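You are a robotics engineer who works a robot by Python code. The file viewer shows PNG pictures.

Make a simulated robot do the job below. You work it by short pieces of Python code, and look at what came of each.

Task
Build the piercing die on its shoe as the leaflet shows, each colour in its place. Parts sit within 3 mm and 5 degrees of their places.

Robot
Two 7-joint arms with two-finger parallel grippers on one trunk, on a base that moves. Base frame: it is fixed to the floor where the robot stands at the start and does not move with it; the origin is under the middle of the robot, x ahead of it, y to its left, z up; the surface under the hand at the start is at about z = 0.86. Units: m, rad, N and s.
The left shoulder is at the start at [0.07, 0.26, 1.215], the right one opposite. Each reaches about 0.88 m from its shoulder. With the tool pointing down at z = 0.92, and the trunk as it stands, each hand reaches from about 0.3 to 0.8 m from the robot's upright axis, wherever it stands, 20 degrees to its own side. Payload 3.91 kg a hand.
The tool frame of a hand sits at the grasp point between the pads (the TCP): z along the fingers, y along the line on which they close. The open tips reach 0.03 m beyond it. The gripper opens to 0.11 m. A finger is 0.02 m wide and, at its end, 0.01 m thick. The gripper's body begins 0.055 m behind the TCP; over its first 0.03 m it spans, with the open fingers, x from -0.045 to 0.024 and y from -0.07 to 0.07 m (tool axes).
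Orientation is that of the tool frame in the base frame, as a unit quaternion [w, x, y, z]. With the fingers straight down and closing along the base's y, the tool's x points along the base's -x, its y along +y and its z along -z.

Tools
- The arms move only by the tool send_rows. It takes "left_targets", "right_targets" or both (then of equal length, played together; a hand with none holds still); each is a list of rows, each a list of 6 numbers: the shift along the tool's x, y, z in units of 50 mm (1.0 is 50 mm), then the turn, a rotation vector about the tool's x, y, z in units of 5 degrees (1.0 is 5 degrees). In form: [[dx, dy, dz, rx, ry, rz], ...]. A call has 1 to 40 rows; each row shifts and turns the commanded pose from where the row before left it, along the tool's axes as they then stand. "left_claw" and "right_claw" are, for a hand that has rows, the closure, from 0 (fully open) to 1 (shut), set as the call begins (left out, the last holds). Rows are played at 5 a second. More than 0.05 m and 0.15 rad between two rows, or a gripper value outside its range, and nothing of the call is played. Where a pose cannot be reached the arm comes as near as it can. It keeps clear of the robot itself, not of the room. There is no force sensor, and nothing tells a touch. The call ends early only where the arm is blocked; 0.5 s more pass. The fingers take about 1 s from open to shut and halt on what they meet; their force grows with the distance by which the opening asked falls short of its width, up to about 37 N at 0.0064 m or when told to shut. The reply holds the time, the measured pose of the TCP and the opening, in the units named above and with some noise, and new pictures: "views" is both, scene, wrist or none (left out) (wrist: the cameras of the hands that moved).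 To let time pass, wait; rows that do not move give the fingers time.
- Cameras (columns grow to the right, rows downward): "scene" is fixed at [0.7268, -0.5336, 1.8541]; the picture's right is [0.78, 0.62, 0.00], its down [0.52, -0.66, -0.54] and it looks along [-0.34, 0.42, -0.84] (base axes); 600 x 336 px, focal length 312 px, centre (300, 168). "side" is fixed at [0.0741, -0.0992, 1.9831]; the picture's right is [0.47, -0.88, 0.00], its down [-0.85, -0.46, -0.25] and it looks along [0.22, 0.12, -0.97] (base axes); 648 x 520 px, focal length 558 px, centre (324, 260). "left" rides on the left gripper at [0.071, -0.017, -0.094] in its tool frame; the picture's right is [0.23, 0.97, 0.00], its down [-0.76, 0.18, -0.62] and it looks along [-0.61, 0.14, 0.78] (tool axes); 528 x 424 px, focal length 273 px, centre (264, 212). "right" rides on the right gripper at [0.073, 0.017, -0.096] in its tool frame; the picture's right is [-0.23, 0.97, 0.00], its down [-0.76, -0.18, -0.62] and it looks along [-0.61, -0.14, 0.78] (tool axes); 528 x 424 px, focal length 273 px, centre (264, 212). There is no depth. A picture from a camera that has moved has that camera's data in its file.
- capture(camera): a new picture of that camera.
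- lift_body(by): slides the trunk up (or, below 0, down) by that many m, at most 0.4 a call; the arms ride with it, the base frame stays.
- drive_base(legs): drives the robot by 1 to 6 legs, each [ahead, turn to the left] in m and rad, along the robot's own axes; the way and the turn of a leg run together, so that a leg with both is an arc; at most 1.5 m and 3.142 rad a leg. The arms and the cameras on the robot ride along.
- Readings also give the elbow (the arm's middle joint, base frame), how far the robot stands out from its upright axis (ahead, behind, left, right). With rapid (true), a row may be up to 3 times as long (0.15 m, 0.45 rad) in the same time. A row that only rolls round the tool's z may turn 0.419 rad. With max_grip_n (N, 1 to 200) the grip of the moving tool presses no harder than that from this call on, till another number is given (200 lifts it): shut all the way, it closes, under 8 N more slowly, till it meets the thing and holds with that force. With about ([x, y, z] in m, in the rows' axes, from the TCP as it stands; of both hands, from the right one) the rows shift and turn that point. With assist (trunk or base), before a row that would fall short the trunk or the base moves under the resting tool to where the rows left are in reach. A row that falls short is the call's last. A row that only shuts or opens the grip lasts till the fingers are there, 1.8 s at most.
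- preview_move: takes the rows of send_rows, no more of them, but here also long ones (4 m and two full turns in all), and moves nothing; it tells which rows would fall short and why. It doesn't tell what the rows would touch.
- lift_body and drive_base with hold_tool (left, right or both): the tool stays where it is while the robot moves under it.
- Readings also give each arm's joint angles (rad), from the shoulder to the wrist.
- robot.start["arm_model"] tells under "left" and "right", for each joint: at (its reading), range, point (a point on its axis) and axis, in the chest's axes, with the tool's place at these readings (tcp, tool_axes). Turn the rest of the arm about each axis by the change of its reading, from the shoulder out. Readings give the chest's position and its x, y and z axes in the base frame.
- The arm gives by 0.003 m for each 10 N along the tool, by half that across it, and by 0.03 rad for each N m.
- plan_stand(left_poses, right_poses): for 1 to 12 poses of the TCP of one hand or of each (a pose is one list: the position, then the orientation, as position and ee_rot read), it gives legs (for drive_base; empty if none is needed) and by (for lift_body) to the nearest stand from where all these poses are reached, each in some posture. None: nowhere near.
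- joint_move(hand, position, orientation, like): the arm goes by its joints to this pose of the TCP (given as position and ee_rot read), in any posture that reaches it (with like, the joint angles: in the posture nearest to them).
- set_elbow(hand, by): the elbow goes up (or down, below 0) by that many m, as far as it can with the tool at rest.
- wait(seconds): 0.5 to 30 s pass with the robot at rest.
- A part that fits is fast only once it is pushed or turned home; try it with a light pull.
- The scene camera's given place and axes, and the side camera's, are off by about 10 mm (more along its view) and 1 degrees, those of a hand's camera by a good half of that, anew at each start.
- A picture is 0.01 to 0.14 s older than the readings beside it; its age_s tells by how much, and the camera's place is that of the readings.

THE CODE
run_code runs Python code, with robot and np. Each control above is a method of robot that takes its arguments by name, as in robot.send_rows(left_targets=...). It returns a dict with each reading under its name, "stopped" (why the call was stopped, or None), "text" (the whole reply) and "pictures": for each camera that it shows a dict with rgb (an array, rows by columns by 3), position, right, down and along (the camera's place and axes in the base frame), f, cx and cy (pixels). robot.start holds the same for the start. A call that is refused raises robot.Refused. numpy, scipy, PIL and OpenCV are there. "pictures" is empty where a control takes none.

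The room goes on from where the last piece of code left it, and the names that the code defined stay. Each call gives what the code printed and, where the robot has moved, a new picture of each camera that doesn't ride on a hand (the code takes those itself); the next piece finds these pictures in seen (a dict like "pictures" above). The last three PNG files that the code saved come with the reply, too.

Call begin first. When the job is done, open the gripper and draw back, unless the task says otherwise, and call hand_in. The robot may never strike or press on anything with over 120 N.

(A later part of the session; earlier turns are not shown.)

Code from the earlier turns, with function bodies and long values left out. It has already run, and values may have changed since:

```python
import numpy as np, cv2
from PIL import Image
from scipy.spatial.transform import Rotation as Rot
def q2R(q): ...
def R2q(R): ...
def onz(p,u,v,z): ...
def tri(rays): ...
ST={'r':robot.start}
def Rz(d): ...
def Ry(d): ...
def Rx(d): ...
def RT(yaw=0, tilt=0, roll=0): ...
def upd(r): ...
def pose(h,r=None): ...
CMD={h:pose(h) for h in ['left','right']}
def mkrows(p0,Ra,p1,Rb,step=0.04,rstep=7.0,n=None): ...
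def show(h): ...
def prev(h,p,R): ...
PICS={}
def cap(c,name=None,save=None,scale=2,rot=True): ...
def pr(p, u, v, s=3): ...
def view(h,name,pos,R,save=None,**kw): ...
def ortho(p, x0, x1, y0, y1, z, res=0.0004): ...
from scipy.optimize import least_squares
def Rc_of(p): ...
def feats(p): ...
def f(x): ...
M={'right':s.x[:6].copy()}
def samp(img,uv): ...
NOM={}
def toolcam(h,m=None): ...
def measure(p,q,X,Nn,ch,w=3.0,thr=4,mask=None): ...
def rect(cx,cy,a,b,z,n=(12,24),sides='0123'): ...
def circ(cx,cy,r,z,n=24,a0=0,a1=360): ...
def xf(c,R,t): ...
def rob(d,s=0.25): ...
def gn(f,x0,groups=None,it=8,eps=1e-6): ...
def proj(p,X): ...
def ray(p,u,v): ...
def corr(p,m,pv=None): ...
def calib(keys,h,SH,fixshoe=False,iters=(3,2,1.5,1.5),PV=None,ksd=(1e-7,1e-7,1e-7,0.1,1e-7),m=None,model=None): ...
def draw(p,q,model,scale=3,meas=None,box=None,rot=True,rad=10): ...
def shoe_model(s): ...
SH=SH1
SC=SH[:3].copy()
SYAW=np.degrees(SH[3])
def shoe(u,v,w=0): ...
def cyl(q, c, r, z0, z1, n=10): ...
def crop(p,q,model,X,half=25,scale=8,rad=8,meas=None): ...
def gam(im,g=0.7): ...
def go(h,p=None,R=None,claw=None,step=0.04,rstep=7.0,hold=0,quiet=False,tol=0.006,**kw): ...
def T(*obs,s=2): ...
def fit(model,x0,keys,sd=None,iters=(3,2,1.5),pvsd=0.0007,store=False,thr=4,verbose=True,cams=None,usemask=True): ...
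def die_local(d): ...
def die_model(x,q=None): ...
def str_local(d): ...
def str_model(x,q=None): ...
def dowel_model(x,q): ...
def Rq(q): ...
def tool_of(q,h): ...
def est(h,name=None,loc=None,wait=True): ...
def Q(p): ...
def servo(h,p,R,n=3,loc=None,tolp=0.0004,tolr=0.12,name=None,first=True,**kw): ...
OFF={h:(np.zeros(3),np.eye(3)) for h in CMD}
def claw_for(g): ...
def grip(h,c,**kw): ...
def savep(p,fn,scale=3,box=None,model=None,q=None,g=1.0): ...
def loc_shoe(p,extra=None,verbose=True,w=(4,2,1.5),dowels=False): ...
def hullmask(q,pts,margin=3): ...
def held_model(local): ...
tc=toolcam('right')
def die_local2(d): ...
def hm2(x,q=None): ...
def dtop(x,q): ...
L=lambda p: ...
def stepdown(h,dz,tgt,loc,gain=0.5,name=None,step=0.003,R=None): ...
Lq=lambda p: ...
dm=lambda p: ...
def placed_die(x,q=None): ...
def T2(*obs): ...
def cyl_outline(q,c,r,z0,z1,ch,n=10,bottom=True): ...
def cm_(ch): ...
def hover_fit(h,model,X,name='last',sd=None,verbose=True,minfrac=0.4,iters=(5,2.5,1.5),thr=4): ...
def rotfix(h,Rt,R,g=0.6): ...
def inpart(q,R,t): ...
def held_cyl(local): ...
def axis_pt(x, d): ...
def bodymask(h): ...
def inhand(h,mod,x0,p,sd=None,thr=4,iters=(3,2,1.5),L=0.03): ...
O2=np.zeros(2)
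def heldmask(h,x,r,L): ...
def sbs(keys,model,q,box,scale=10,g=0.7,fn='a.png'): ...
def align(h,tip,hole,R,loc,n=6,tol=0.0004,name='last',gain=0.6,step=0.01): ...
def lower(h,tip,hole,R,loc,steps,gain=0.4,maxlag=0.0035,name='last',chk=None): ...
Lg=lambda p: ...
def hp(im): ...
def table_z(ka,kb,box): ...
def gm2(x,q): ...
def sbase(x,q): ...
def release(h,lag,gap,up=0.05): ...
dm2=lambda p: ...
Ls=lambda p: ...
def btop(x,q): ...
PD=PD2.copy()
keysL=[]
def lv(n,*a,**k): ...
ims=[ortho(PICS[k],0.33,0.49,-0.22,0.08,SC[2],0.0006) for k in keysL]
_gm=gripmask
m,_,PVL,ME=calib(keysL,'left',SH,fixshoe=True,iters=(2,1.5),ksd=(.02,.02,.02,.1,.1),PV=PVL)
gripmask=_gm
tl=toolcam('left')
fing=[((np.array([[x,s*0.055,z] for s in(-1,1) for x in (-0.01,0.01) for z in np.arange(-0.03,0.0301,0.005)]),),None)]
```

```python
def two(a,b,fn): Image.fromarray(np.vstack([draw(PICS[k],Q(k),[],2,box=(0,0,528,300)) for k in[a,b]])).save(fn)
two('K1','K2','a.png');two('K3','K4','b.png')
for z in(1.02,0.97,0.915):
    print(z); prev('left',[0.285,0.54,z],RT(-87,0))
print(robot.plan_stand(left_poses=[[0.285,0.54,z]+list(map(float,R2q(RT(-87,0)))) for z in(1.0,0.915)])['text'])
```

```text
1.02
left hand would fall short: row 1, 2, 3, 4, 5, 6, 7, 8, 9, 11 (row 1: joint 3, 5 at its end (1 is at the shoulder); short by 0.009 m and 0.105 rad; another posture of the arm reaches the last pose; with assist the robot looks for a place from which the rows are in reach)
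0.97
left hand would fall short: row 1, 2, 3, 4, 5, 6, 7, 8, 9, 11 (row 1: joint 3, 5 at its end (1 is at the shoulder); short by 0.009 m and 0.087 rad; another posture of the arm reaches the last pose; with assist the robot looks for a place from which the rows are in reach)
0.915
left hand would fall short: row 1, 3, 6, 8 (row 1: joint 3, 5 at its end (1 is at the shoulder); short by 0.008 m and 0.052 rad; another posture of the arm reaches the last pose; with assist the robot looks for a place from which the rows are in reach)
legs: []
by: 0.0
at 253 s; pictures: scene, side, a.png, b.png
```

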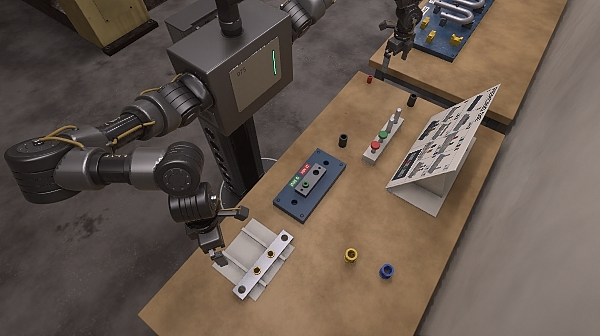

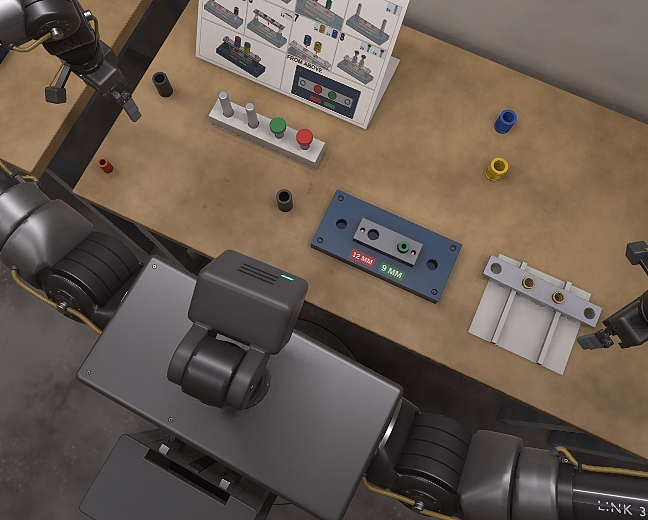

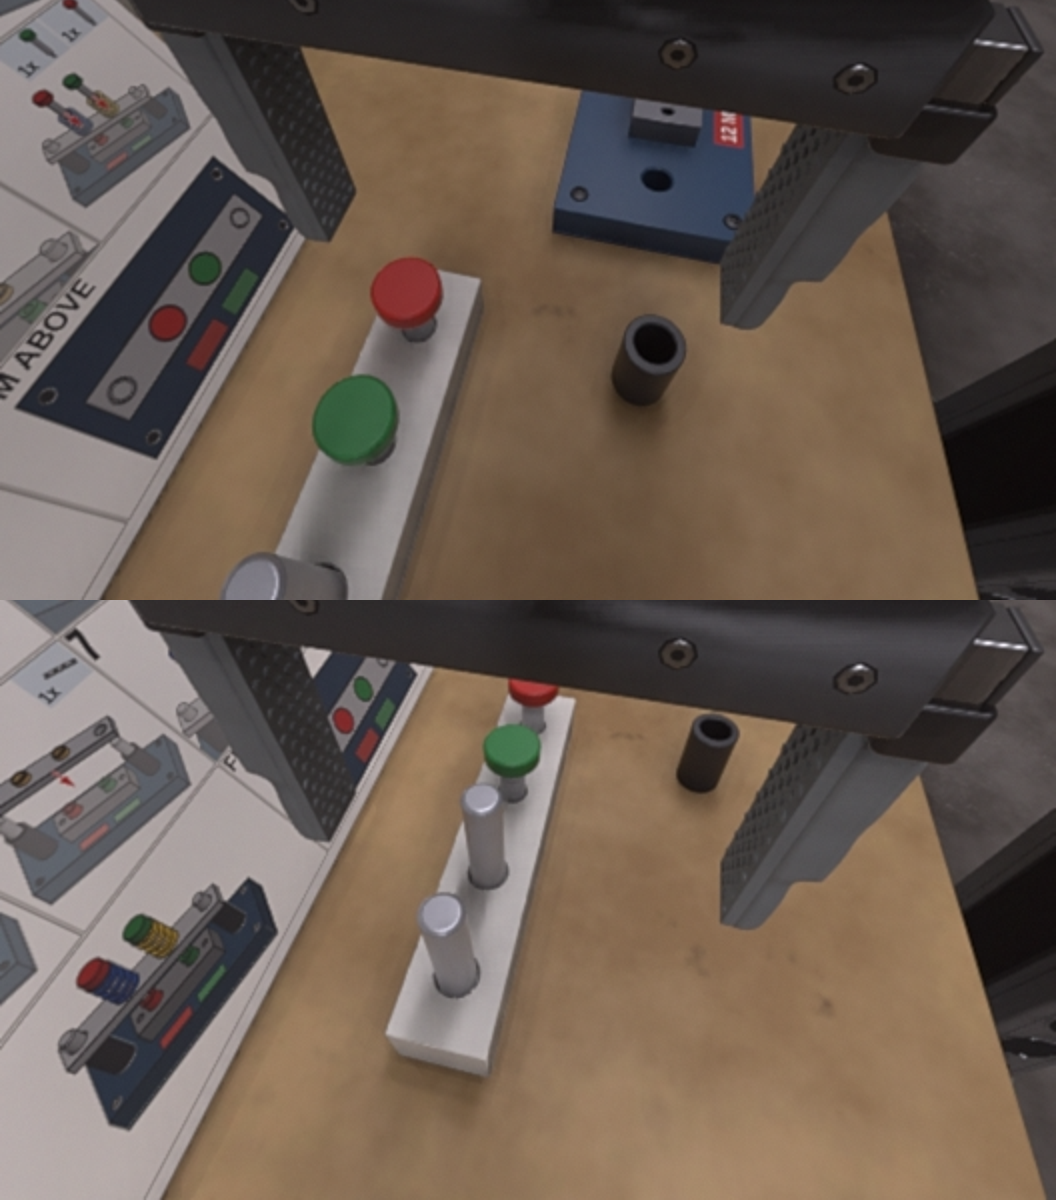

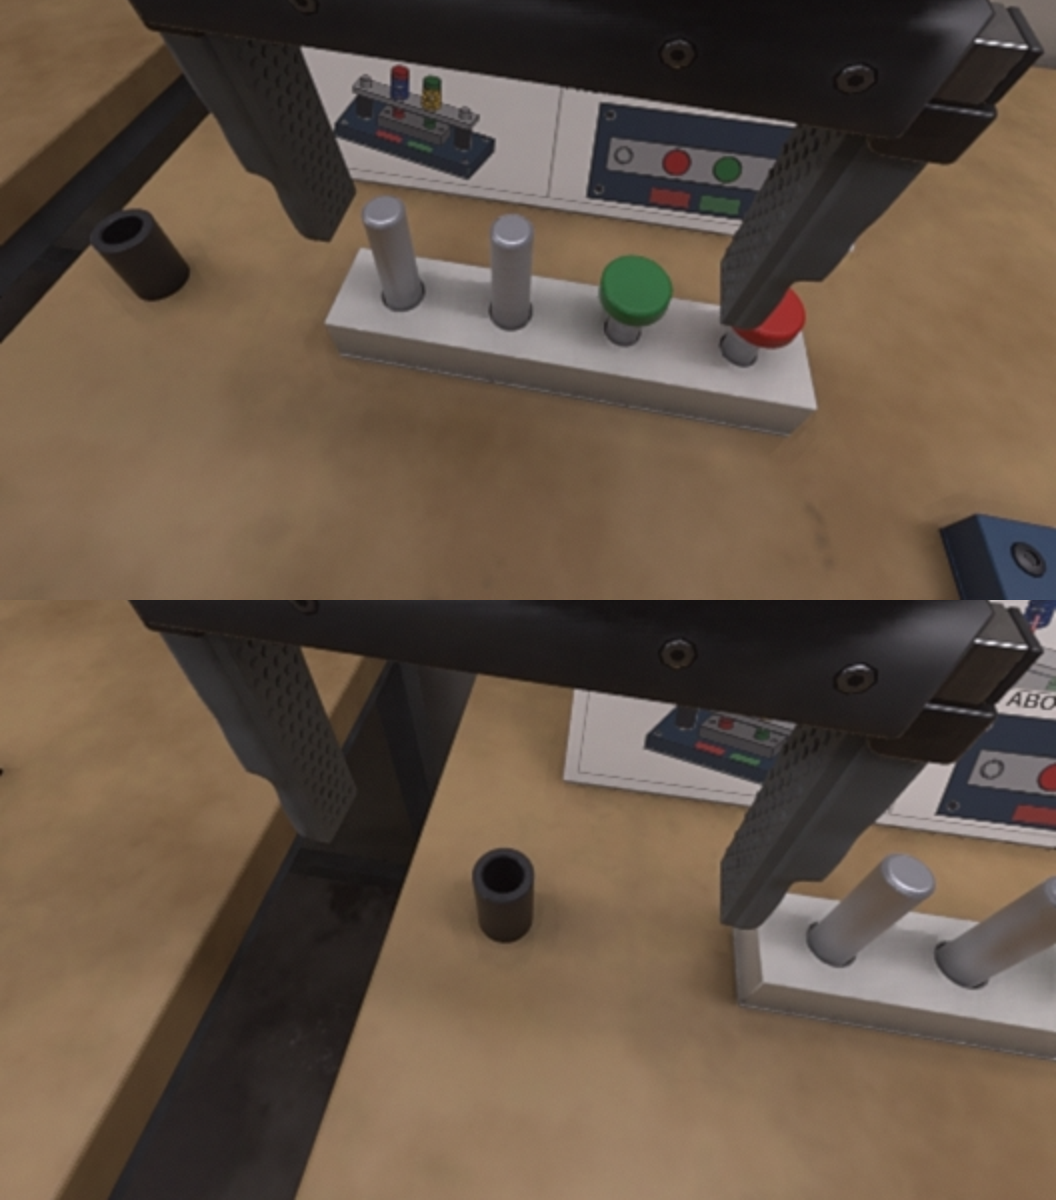

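```python
AM=robot.start['arm_model']
def fk(h,qj):
    a=AM[h]; R=np.eye(3); t=np.zeros(3); pts=[]
    for i in range(7):
        ax=np.array(a['axis'][i]); ax/=np.linalg.norm(ax); pt=np.array(a['point'][i]); pts.append(R@pt+t)
        Ri=Rot.from_rotvec(ax*(qj[i]-a['at'][i])).as_matrix()
        t=t+R@(pt-Ri@pt); R=R@Ri
    return R@np.array(a['tcp'])+t,R@np.array(a['tool_axes']).T,pts
def ik(h,p,R,q0,zc=1.215,xc=0.0,margin=0.03,wq=0.002):
    rg=np.array(AM[h]['range']); lo,hi=rg[:,0]+margin,rg[:,1]-margin
    def f(q):
        pp,RR,_=fk(h,q); return np.r_[pp+[xc,0,zc]-p,0.2*Rot.from_matrix(RR@R.T).as_rotvec(),wq*(q-q0)]
    s=least_squares(f,np.clip(q0,lo+1e-4,hi-1e-4),bounds=(lo,hi)); return s.x,np.linalg.norm(s.fun[:6])
q0=np.array(ST['r']['left_joint angles']); print(fk('left',q0)[0]+[0,0,1.215],ST['r']['left_position'])
for lift in(0,0.1,0.15,0.2):
    for z in(1.0,0.915):
        q,e=ik('left',np.array([0.285,0.54,z]),RT(-87,0),q0-[0,0,0,0,0,0,1.3],1.215+lift); print(lift,z,q.round(2),round(e*1000,1))
```

```text
[0.3794 0.5149 1.041 ] [0.3807, 0.5158, 1.0413]
0 1.0 [ 2.43  1.37 -2.54  2.17 -1.44  0.1   0.78] 69.8
0 0.915 [ 2.34  1.57 -2.54  2.15 -1.44 -0.09  0.63] 19.5
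0.1 1.0 [ 1.91  1.64 -2.09  2.16 -1.44 -0.12  0.58] 0.2
0.1 0.915 [ 1.95  1.53 -2.54  2.03 -1.03 -0.23  0.48] 0.0
0.15 1.0 [ 2.14  1.6  -2.54  2.09 -1.23 -0.2   0.52] 0.0
0.15 0.915 [ 1.7   1.41 -2.54  1.94 -0.77 -0.25  0.46] 0.0
0.2 1.0 [ 1.87  1.49 -2.54  2.01 -0.95 -0.24  0.47] 0.0
0.2 0.915 [ 1.49  1.29 -2.54  1.82 -0.55 -0.24  0.46] 0.0
at 253 s; pictures: none, as the robot has not moved
```

```python
r=upd(robot.lift_body(by=0.14)); print(r['text'])
for h in CMD: CMD[h]=pose(h)
prev('left',[0.36,0.51,1.03],RT(-60,0))
go('left',[0.36,0.51,1.03],RT(-60,0))
prev('left',[0.29,0.54,0.99],RT(-87,0))
go('left',[0.29,0.54,0.99],RT(-87,0)); est('left','K5')
print(ST['r']['left_joint angles'])
savep(PICS['K5'],'a.png',3,box=(0,0,528,300))
```

```text
time: 255.6
left_position: [0.3814, 0.5157, 1.1803]
left_ee_rot: [0.002, 0.1, 0.995, -0.002]
left_finger_gap: 0.11
left_joint angles: [2.613, 1.241, -2.564, 2.04, -1.457, 0.264, 2.03]
left_elbow: [0.1633, 0.613, 1.4592]
right_position: [0.3988, -0.4499, 1.2597]
right_ee_rot: [0.004, 0.867, 0.499, 0.002]
right_finger_gap: 0.1099
right_joint angles: [2.642, 1.04, -2.416, 2.094, -1.461, 0.468, -1.752]
right_elbow: [0.1905, -0.5756, 1.5277]
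trunk travel left (down, up): [-0.865, 0.075]
robot x, y, heading: [0.0021, -0.0009, -0.001]
stands out: [0.475, 0.284, 0.692, 0.658]
chest position: [0.0001, 0.0006, 1.3549]
chest axes: [[1.0, 0.0, -0.0004], [0.0, 1.0, 0.0], [0.0004, 0.0, 1.0]]
every row is in reach
left pos [0.3573 0.5091 1.0295] err mm [-2.7 -0.9 -0.5] rot err deg [0.33 0.34 0.25] gap 0.11 t 257.5
every row is in reach
left pos [0.2891 0.5381 0.9894] err mm [-0.9 -1.9 -0.6] rot err deg [0.07 0.25 0.32] gap 0.11 t 258.9
[2.011, 1.585, -2.389, 2.094, -1.244, -0.19, 0.539]
at 259 s; pictures: scene, side, a.png
```

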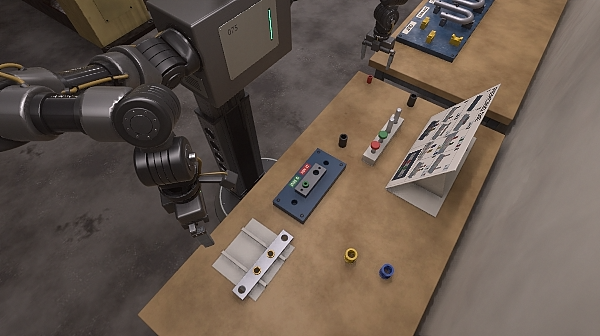

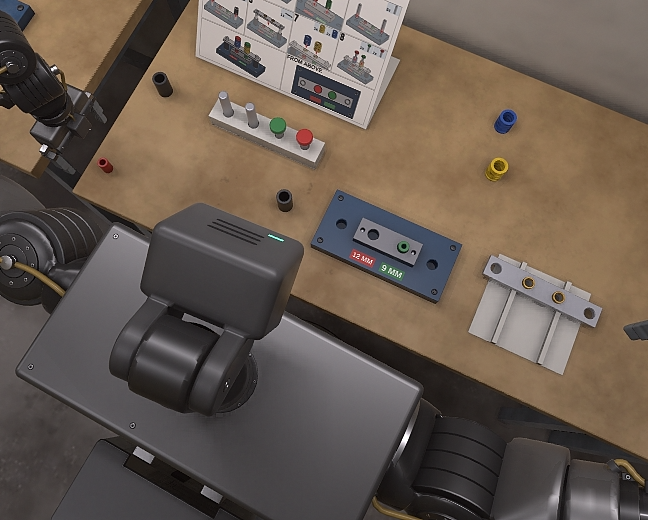

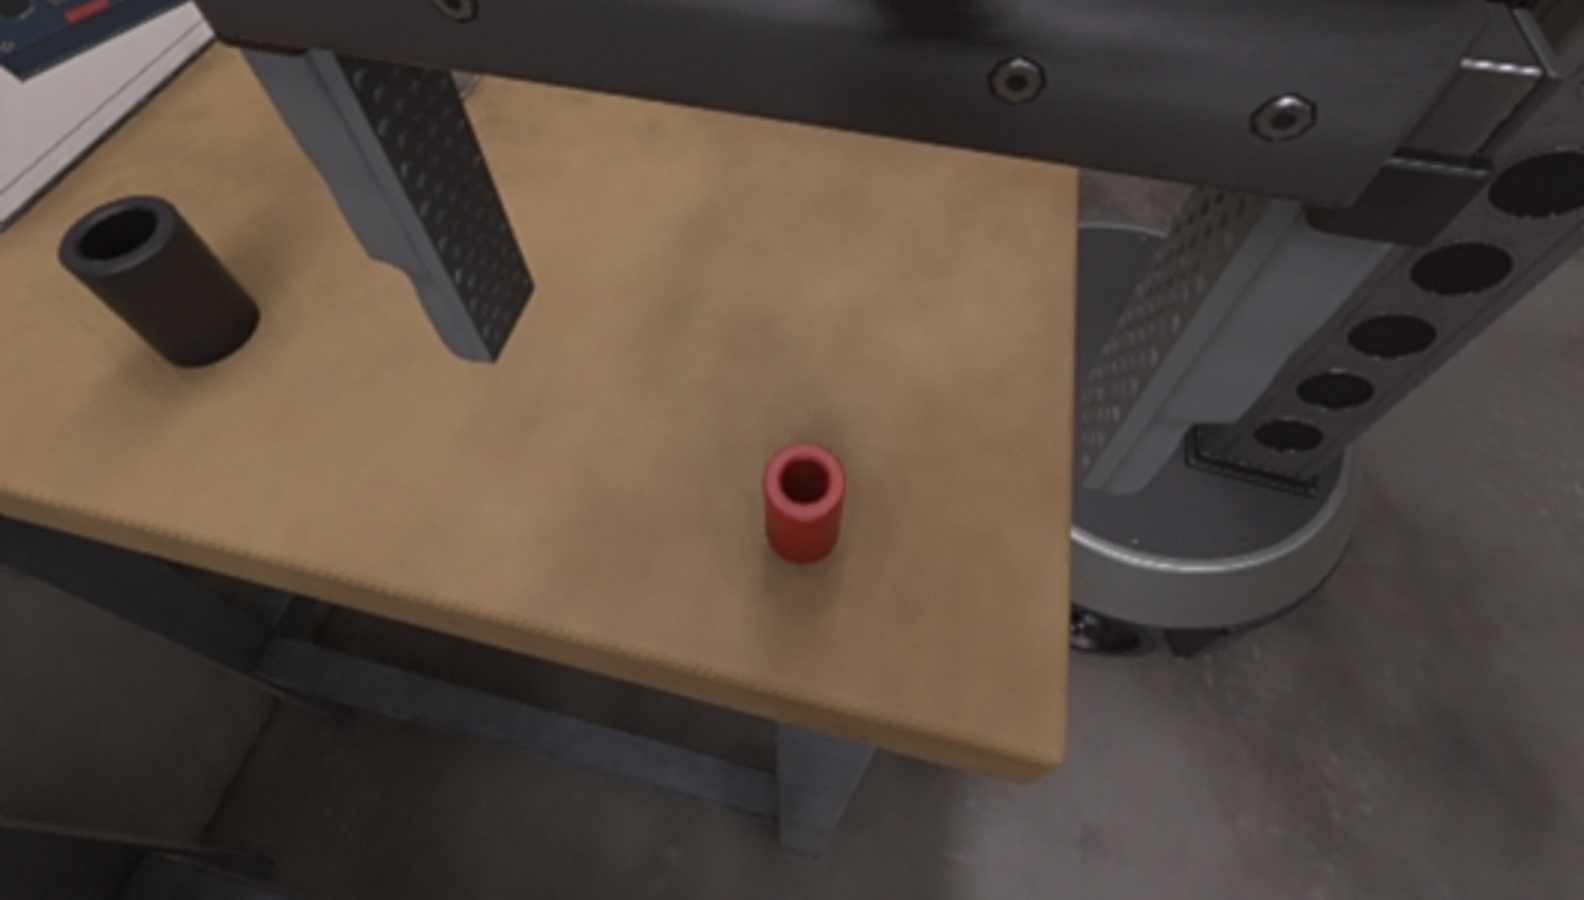

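```python
def tube(q,c,r,z0,z1,rin=None,ch='rgb',bev=0.001,bottom=True,nside=10,side0=None):
    d=np.array(q['position'][:2])-c[:2]; a=np.degrees(np.arctan2(d[1],d[0])); b=np.degrees(np.arccos(min(r/np.linalg.norm(d),1)))
    L=[(circ(c[0],c[1],r-bev,z1,12,a+120,a+240),ch),(cyl(q,c,r,(z0 if side0 is None else side0)+0.003,z1-0.003,nside),ch)]
    if bottom: L.append((circ(c[0],c[1],r,z0,12,a-b,a+b),ch))
    if rin: L.append((circ(c[0],c[1],rin,z1-bev,12,a+100,a+260),'dark'))
    return L
def std_tube(x,q): return tube(q,x[:2],x[3],x[2]-x[4],x[2],x[5])
Rl=RT(SYAW-90,0)
RB=np.r_[onz(Q('K5'),528-804/3,300-481/3,0.8933),0.0109,0.034,0.0063]
rel,pt,Rt,p,x=hover_fit('left',std_tube,RB,sd=[.003,.003,.001,1e-6,1e-6,.001]); RB=x; print(RB)
go('left',[RB[0],RB[1],0.94],rotfix('left',Rt,Rl),claw=claw_for(0.05),step=0.015)
rel,pt,Rt,p,x=hover_fit('left',std_tube,RB)
go('left',CMD['left'][0]+[rel[0]*.6,rel[1]*.6,rel[2]+0.0205],rotfix('left',Rt,Rl),step=0.006)
rel,pt,Rt,p,x=hover_fit('left',std_tube,RB)
print(pt,np.degrees(Rot.from_matrix(Rt@Rl.T).as_rotvec()))
savep(p,'a.png',5,box=(170,60,370,260),model=std_tube(x,Q(p)),g=0.8)
```

```text
part [0.285  0.5287 0.892 ] - tcp (base) [ -3.13  -9.97 -97.13] in tool [-9.97 -3.26 97.12] edges 55/56
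[0.285  0.5287 0.892  0.0109 0.034  0.0069]
left pos [0.2832 0.528  0.9394] err mm [-1.8 -0.7 -0.6] rot err deg [0.21 0.49 0.45] gap 0.0505 t 261.1
 part [0.2848 0.529  0.8923] - tcp (base) [  2.15   0.19 -46.99] in tool [-0.05  2.38 46.98] edges 55/56
left pos [0.2835 0.5284 0.9134] err mm [-2.8 -0.5 -0.1] rot err deg [0.06 0.08 0.22] gap 0.0505 t 263.1
 part [0.285  0.5295 0.8925] - tcp (base) [  1.34   1.25 -20.97] in tool [ 1.19  1.27 20.98] edges 53/56
[0.2837 0.5283 0.9135] [ 0.0193 -0.3658 -0.2429]
at 264 s; pictures: scene, side, a.png
```

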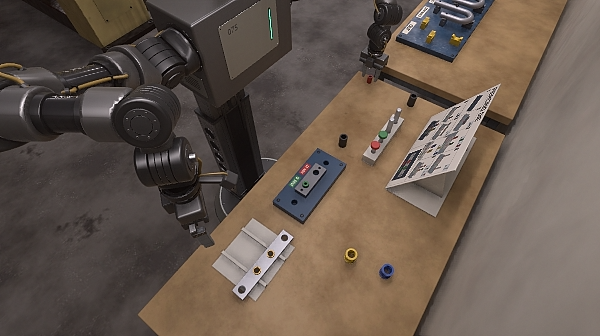

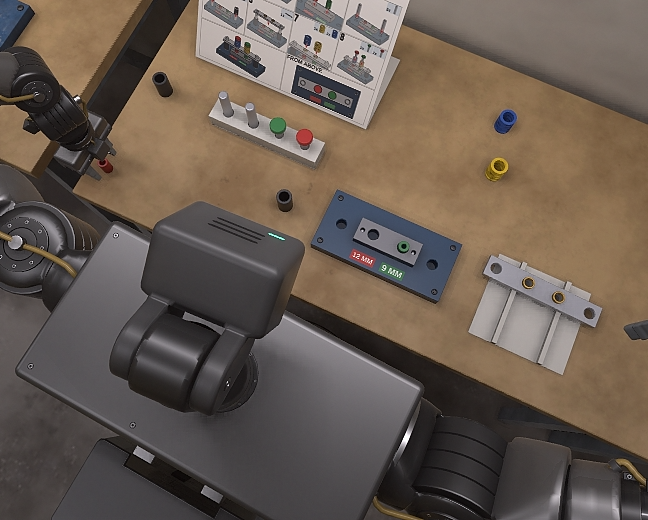

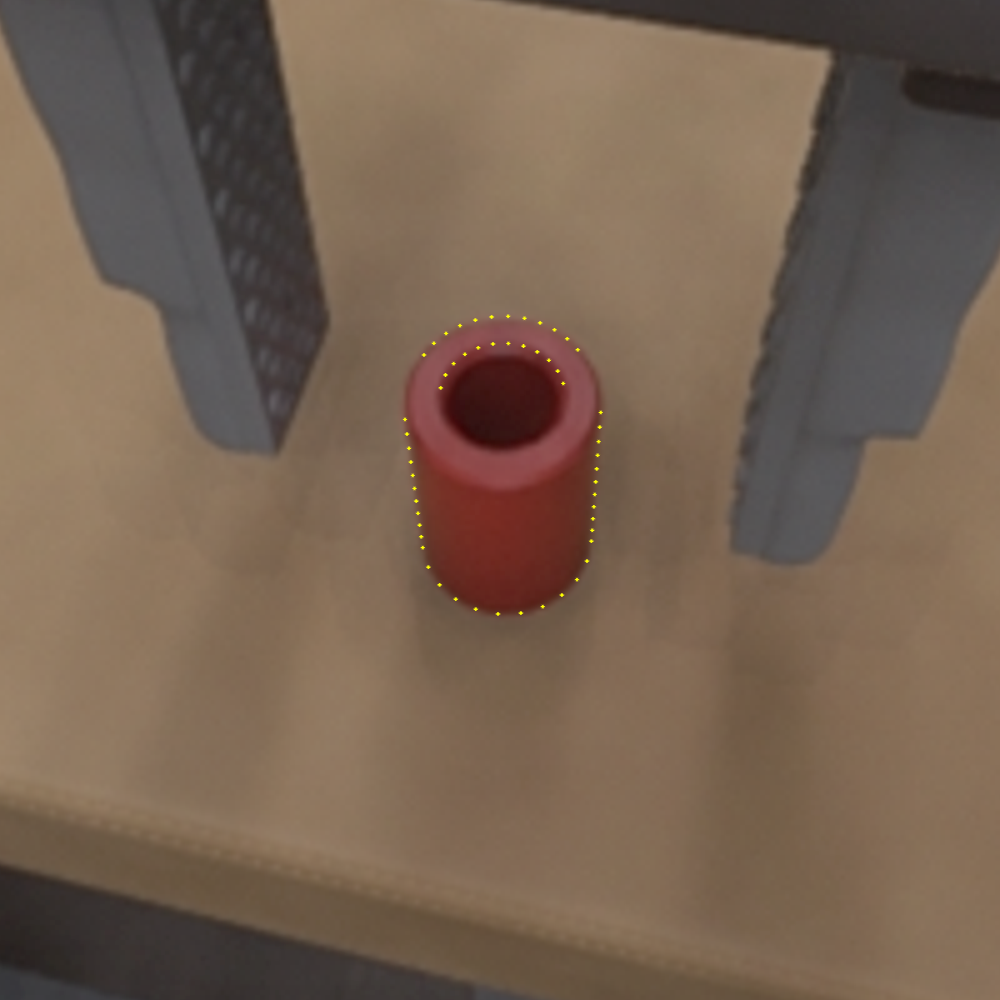

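```python
RB[5]=0.0063
go('left',CMD['left'][0]+[rel[0]*.8,rel[1]*.8,-0.001],rotfix('left',Rt,Rl))
rel,pt,Rt,p,x=hover_fit('left',std_tube,RB)
grip('left',1.0,max_grip_n=25)
pt,Rt,p=est('left','RB1')
up=Rt.T@np.array([0,0,-1.]); print('tilt from pose',np.degrees([-up[1],up[0]]))
rbl=held_cyl(lambda q:tube(q,O2,0.0109,-0.034,0,0.0063))
HR=inhand('left',rbl,np.r_[Rt.T@rel*[1,0,1],-up[1],up[0]],p,L=0.034,sd=[.002,.001,.0005,.003,.003])
print('top z from table',pt[2]-0.893)
go('left',CMD['left'][0]+[0,0,0.08],step=0.02)
pt,Rt,p=est('left','RB2')
inhand('left',rbl,HR,p,L=0.034)
sbs(['RB1','RB2'],rbl(HR,tl),tl,(238,128,300,210),12)
```

```text
left pos [0.2857 0.5293 0.9131] err mm [-1.6 -0.6  0.6] rot err deg [0.07 0.19 0.07] gap 0.0505 t 264.2
 part [0.2856 0.5287 0.8921] - tcp (base) [  0.16  -0.4  -20.33] in tool [-0.39  0.05 20.33] edges 56/56
gap 0.0213
tilt from pose [0.2084 0.0921]
   in hand top [-0.45 -0.02 20.42] tilt [0.16 0.12] tip [-0.38 -0.11 54.42] edges 49/56 []
top z from table 0.019767122471764598
left pos [0.2837 0.5299 0.9952] err mm [-3.6  0.   2.7] rot err deg [0.15 0.11 0.16] gap 0.0213 t 269.3
   in hand top [-0.85  0.08 21.17] tilt [0.11 0.18] tip [-0.74  0.02 55.17] edges 50/56 []
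at 270 s; pictures: scene, side, a.png
```

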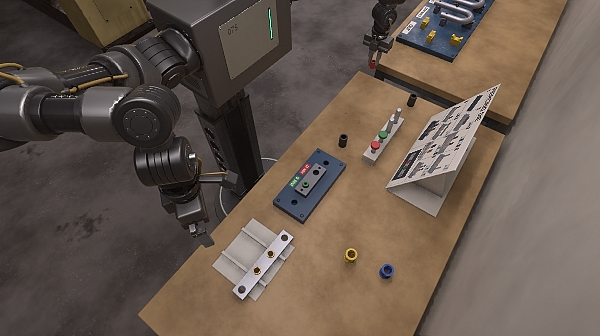

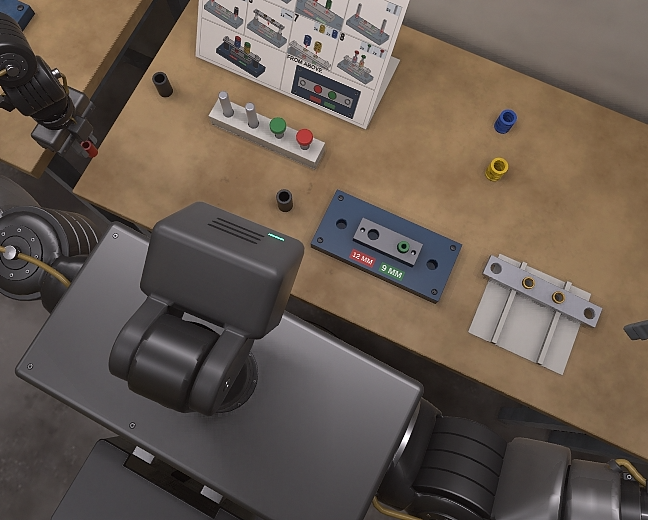

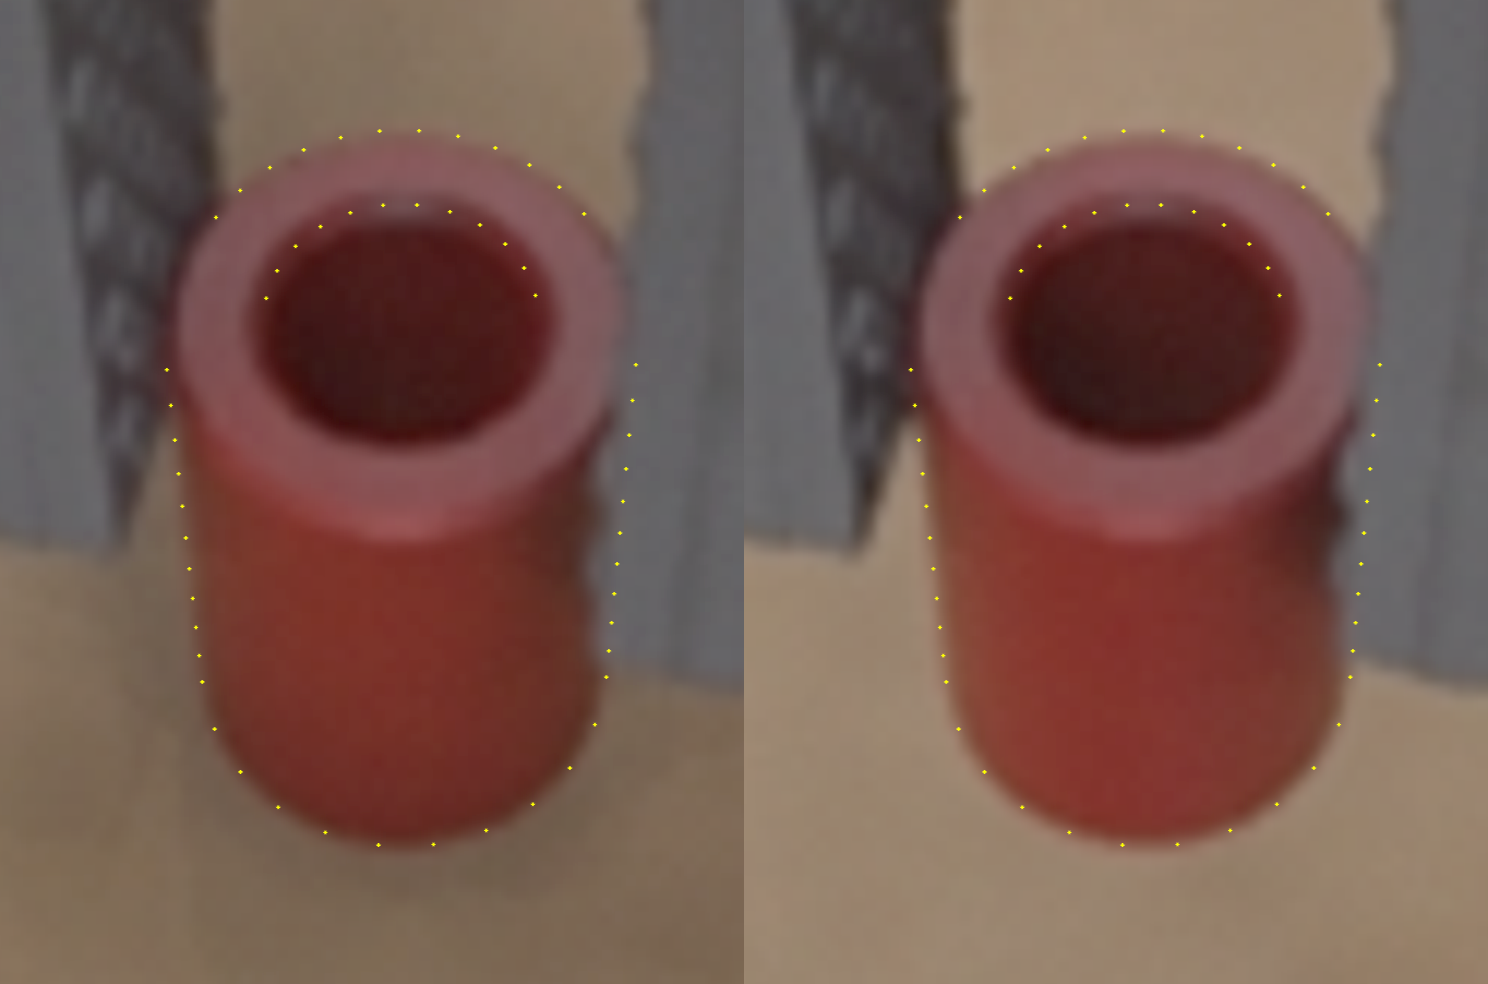

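```python
go('left',[0.36,0.40,1.03],Rl,step=0.03)
go('left',shoe(0.0,0.12,0.14),Rl,step=0.03)
OFF['left']=(np.array([0,0.001,-0.0015]),np.eye(3))
tipR=axis_pt(HR,0.034)
Lr=lambda p:loc_shoe(p,dm2(p)|heldmask('left',HR,0.012,0.034),verbose=False)
spot=shoe(0.04,0.09,0)
pt,Rt,p=align('left',tipR,spot+[0,0,0.006],Rl,Lr,n=1,tol=0.002)
pt,Rt,p=lower('left',tipR,spot,Rl,Lr,[0.002]*6,gain=0,maxlag=0.002)
print(p['pv'][:3],p['tp'],pt)
savep(p,'a.png',3,box=(0,0,528,300),model=shoe_model(SH),g=0.8)
```

```text
left pos [0.3614 0.3989 1.0325] err mm [ 1.4 -1.1  2.5] rot err deg [0.24 0.09 0.37] gap 0.0213 t 271.5
left pos [0.4007 0.0489 1.0301] err mm [-0.3  0.3  1.1] rot err deg [ 0.08 -0.08  0.37] gap 0.0213 t 274.6
 align err [ 1.03 -0.22  1.86] deg [ 0.    0.04 -0.24]
 tip [-1.09  0.62  2.05] lag -0.1 cmd-true [1.2 0.4] rot [ 0.02 -0.05  0.35] gap 0.0213
 tip [-0.95  0.34  0.67] lag 0.5 cmd-true [1.  0.7] rot [ 0.   -0.07  0.31] gap 0.0213
 tip [-1.21  0.72  0.15] lag 2.0 cmd-true [1.3 0.4] rot [ 0.08 -0.09 -0.16] gap 0.0213
 contact
[-0.0001 -0.0005  0.0006] [0.4422 0.022  0.9424] [0.4414 0.0219 0.9436]
at 280 s; pictures: scene, side, a.png
```

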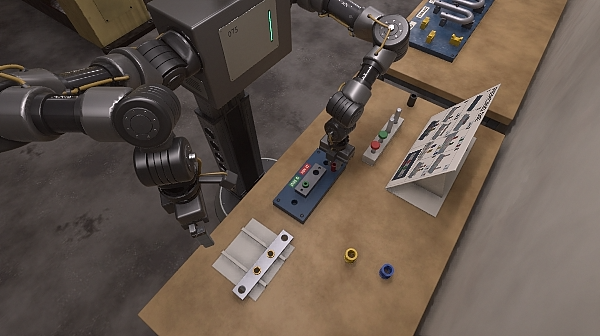

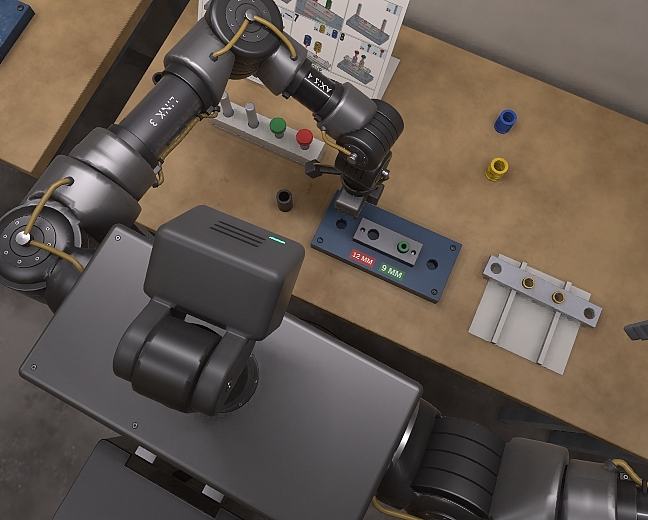

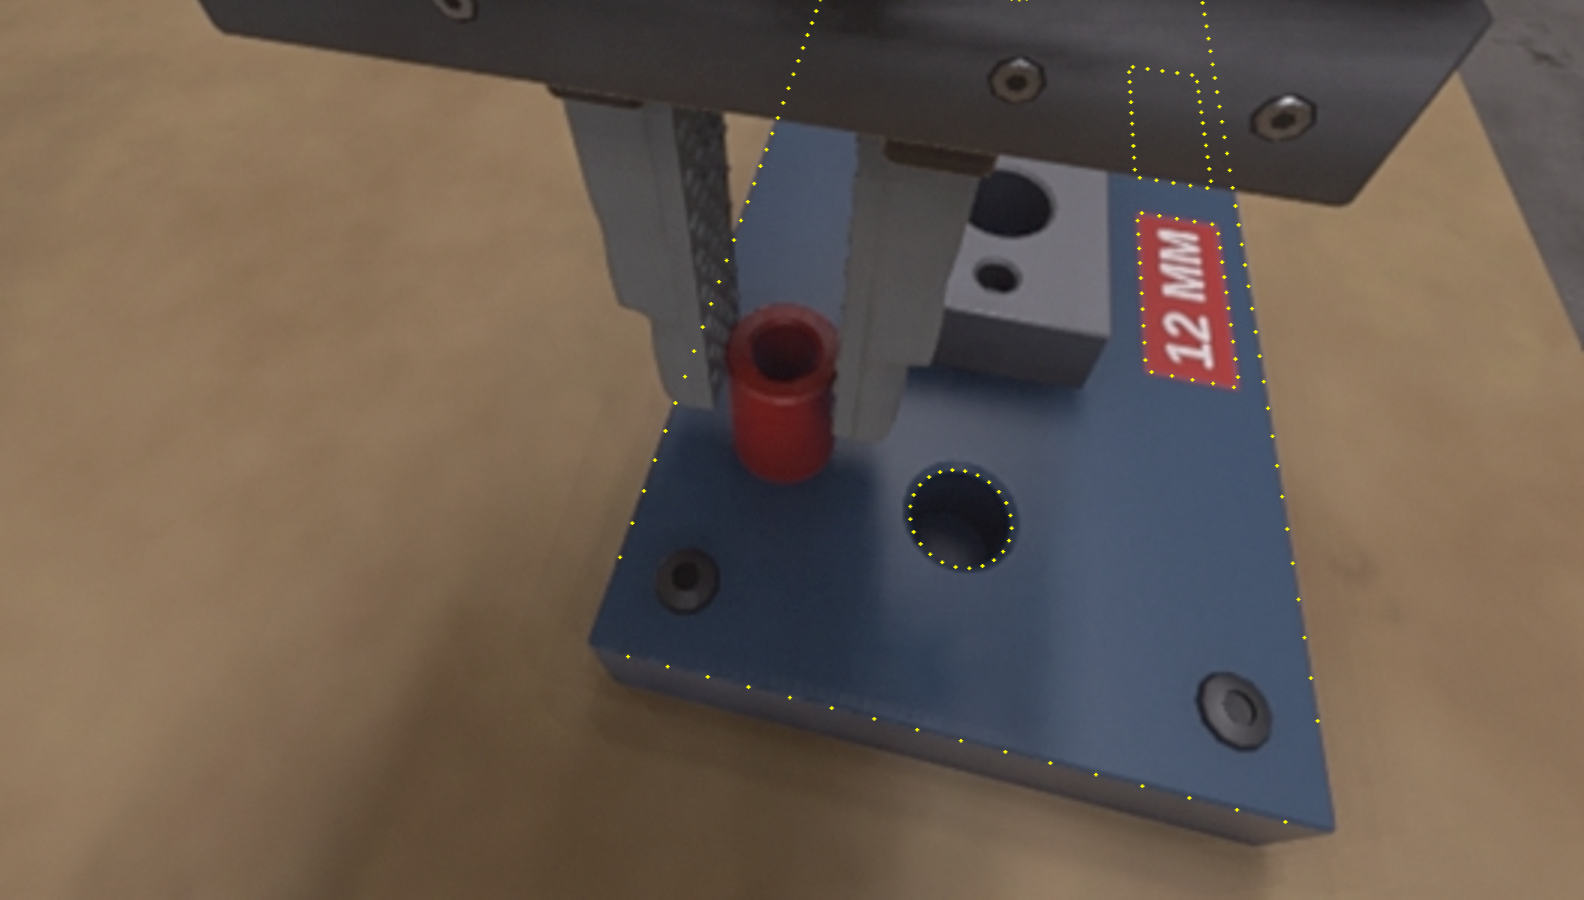

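```python
go('left',CMD['left'][0]+[0,0,0.045],step=0.01)
holeR=shoe(PD[0],PD[1],0.022)+Rz(SYAW+np.degrees(PD[3]))@np.array([0,0.032,0])
go('left',holeR-Rl@tipR+[0,0,0.018],step=0.02)
pt,Rt,p=align('left',tipR,holeR+[0,0,0.004],Rl,Lr)
savep(p,'b.png',6,box=(190,80,350,230),g=0.7,model=placed_die(PD))
pt,Rt,p=lower('left',tipR,holeR,Rl,Lr,[0.003,0.003,0.004])
savep(p,'a.png',6,box=(190,80,350,230),g=0.7)
```

```text
left pos [0.4413 0.0212 0.9861] err mm [-1.4 -1.  -0.8] rot err deg [ 0.17 -0.04  0.07] gap 0.0213 t 281.7
left pos [ 0.4047 -0.0394  0.9826] err mm [-1.4 -0.1 -0.8] rot err deg [0.09 0.03 0.07] gap 0.0213 t 283.0
 align err [ 1.23 -0.53  0.91] deg [ 0.02 -0.34  0.16]
 align err [0.38 0.23 0.16] deg [ 0.14 -0.27  0.16]
 align err [-0.06  0.78 -0.12] deg [-0.18  0.07  0.2 ]
 align err [-0.33 -0.33  0.24] deg [-0.29  0.08 -0.35]
 align err [-0.54 -0.17 -0.38] deg [-0.23  0.07 -0.33]
 align err [-0.44  0.24 -0.08] deg [ 0.07 -0.21  0.14]
 align err [ 0.34 -0.97 -0.34] deg [ 0.14 -0.29  0.05]
 tip [0.45 0.28 1.57] lag 0.2 cmd-true [0.9 0.3] rot [-0.13 -0.36 -0.19] gap 0.0213
 tip [ 0.25 -0.11 -1.1 ] lag 0.6 cmd-true [0.9 0.5] rot [-0.18 -0.23 -0.14] gap 0.0213
 tip [ 0.24 -0.39 -5.29] lag 0.4 cmd-true [0.9 0.9] rot [-0.07 -0.28 -0.23] gap 0.0213
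at 294 s; pictures: scene, side, b.png, a.png
```

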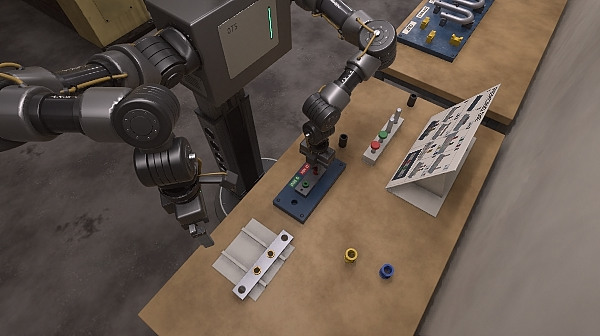

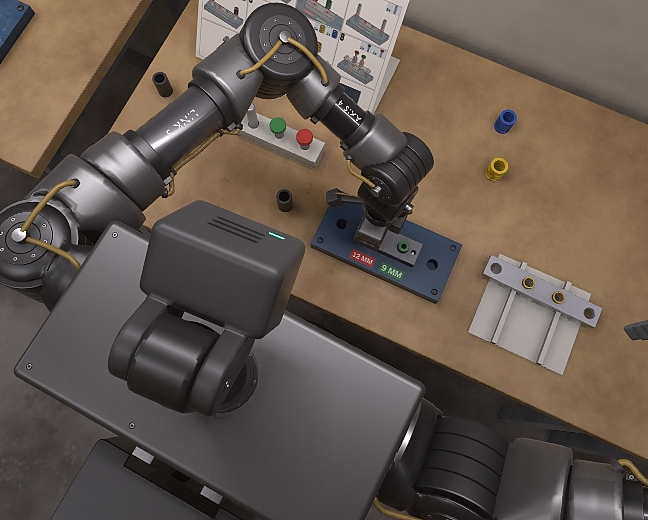

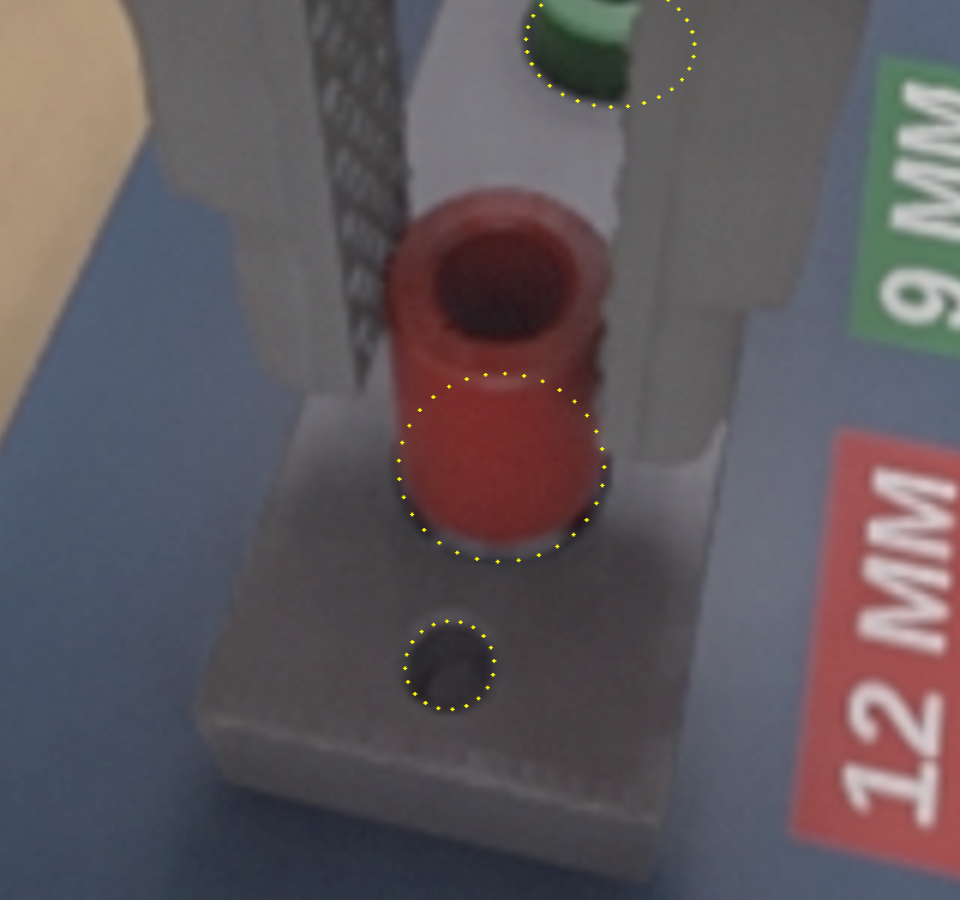

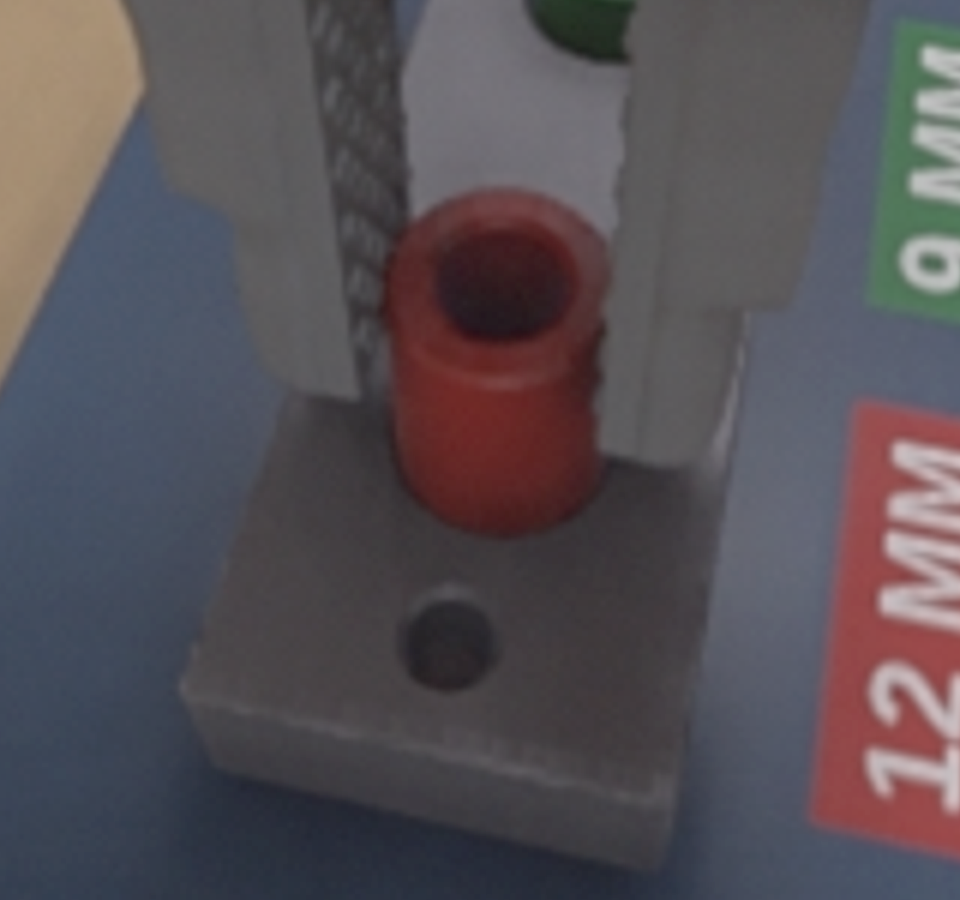

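```python
pt,Rt,p=lower('left',tipR,holeR,Rl,Lr,[0.005,0.005,0.004,0.002,0.0015,0.0015,0.0015,0.0015],gain=0.25,maxlag=0.003)
print(p['pv'][:3],p['tp'],pt)
inhand('left',rbl,HR,p)
savep(p,'a.png',6,box=(190,80,350,230),g=0.7)
```

```text
tip [ -0.1   -0.03 -11.27] lag -0.6 cmd-true [1.  0.6] rot [-0.07  0.05  0.11] gap 0.0213
 tip [  0.2    0.05 -16.31] lag -0.6 cmd-true [0.7 0.4] rot [-0.13  0.01  0.07] gap 0.0213
 tip [  0.14   0.02 -20.23] lag -0.6 cmd-true [0.8 0.5] rot [-0.06 -0.13  0.1 ] gap 0.0213
 tip [  0.24  -0.24 -21.61] lag 0.0 cmd-true [0.6 0.7] rot [-0.05  0.03  0.06] gap 0.0213
 tip [  0.24  -0.26 -21.79] lag 1.4 cmd-true [0.5 0.9] rot [0.03 0.03 0.06] gap 0.0213
 tip [  0.22  -0.26 -21.78] lag 2.9 cmd-true [0.6 0.8] rot [-0.08 -0.07  0.07] gap 0.0213
 tip [  0.26  -0.3  -21.8 ] lag 4.4 cmd-true [0.7 0.8] rot [-0.18 -0.23  0.24] gap 0.0213
 contact
[-0.0003  0.0003  0.0007] [ 0.4059 -0.0401  0.9432] [ 0.4061 -0.0395  0.9436]
   in hand top [-0.74  0.34 21.06] tilt [0.04 1.05] tip [-0.19  0.32 51.06] edges 35/56 []
at 302 s; pictures: scene, side, a.png
```

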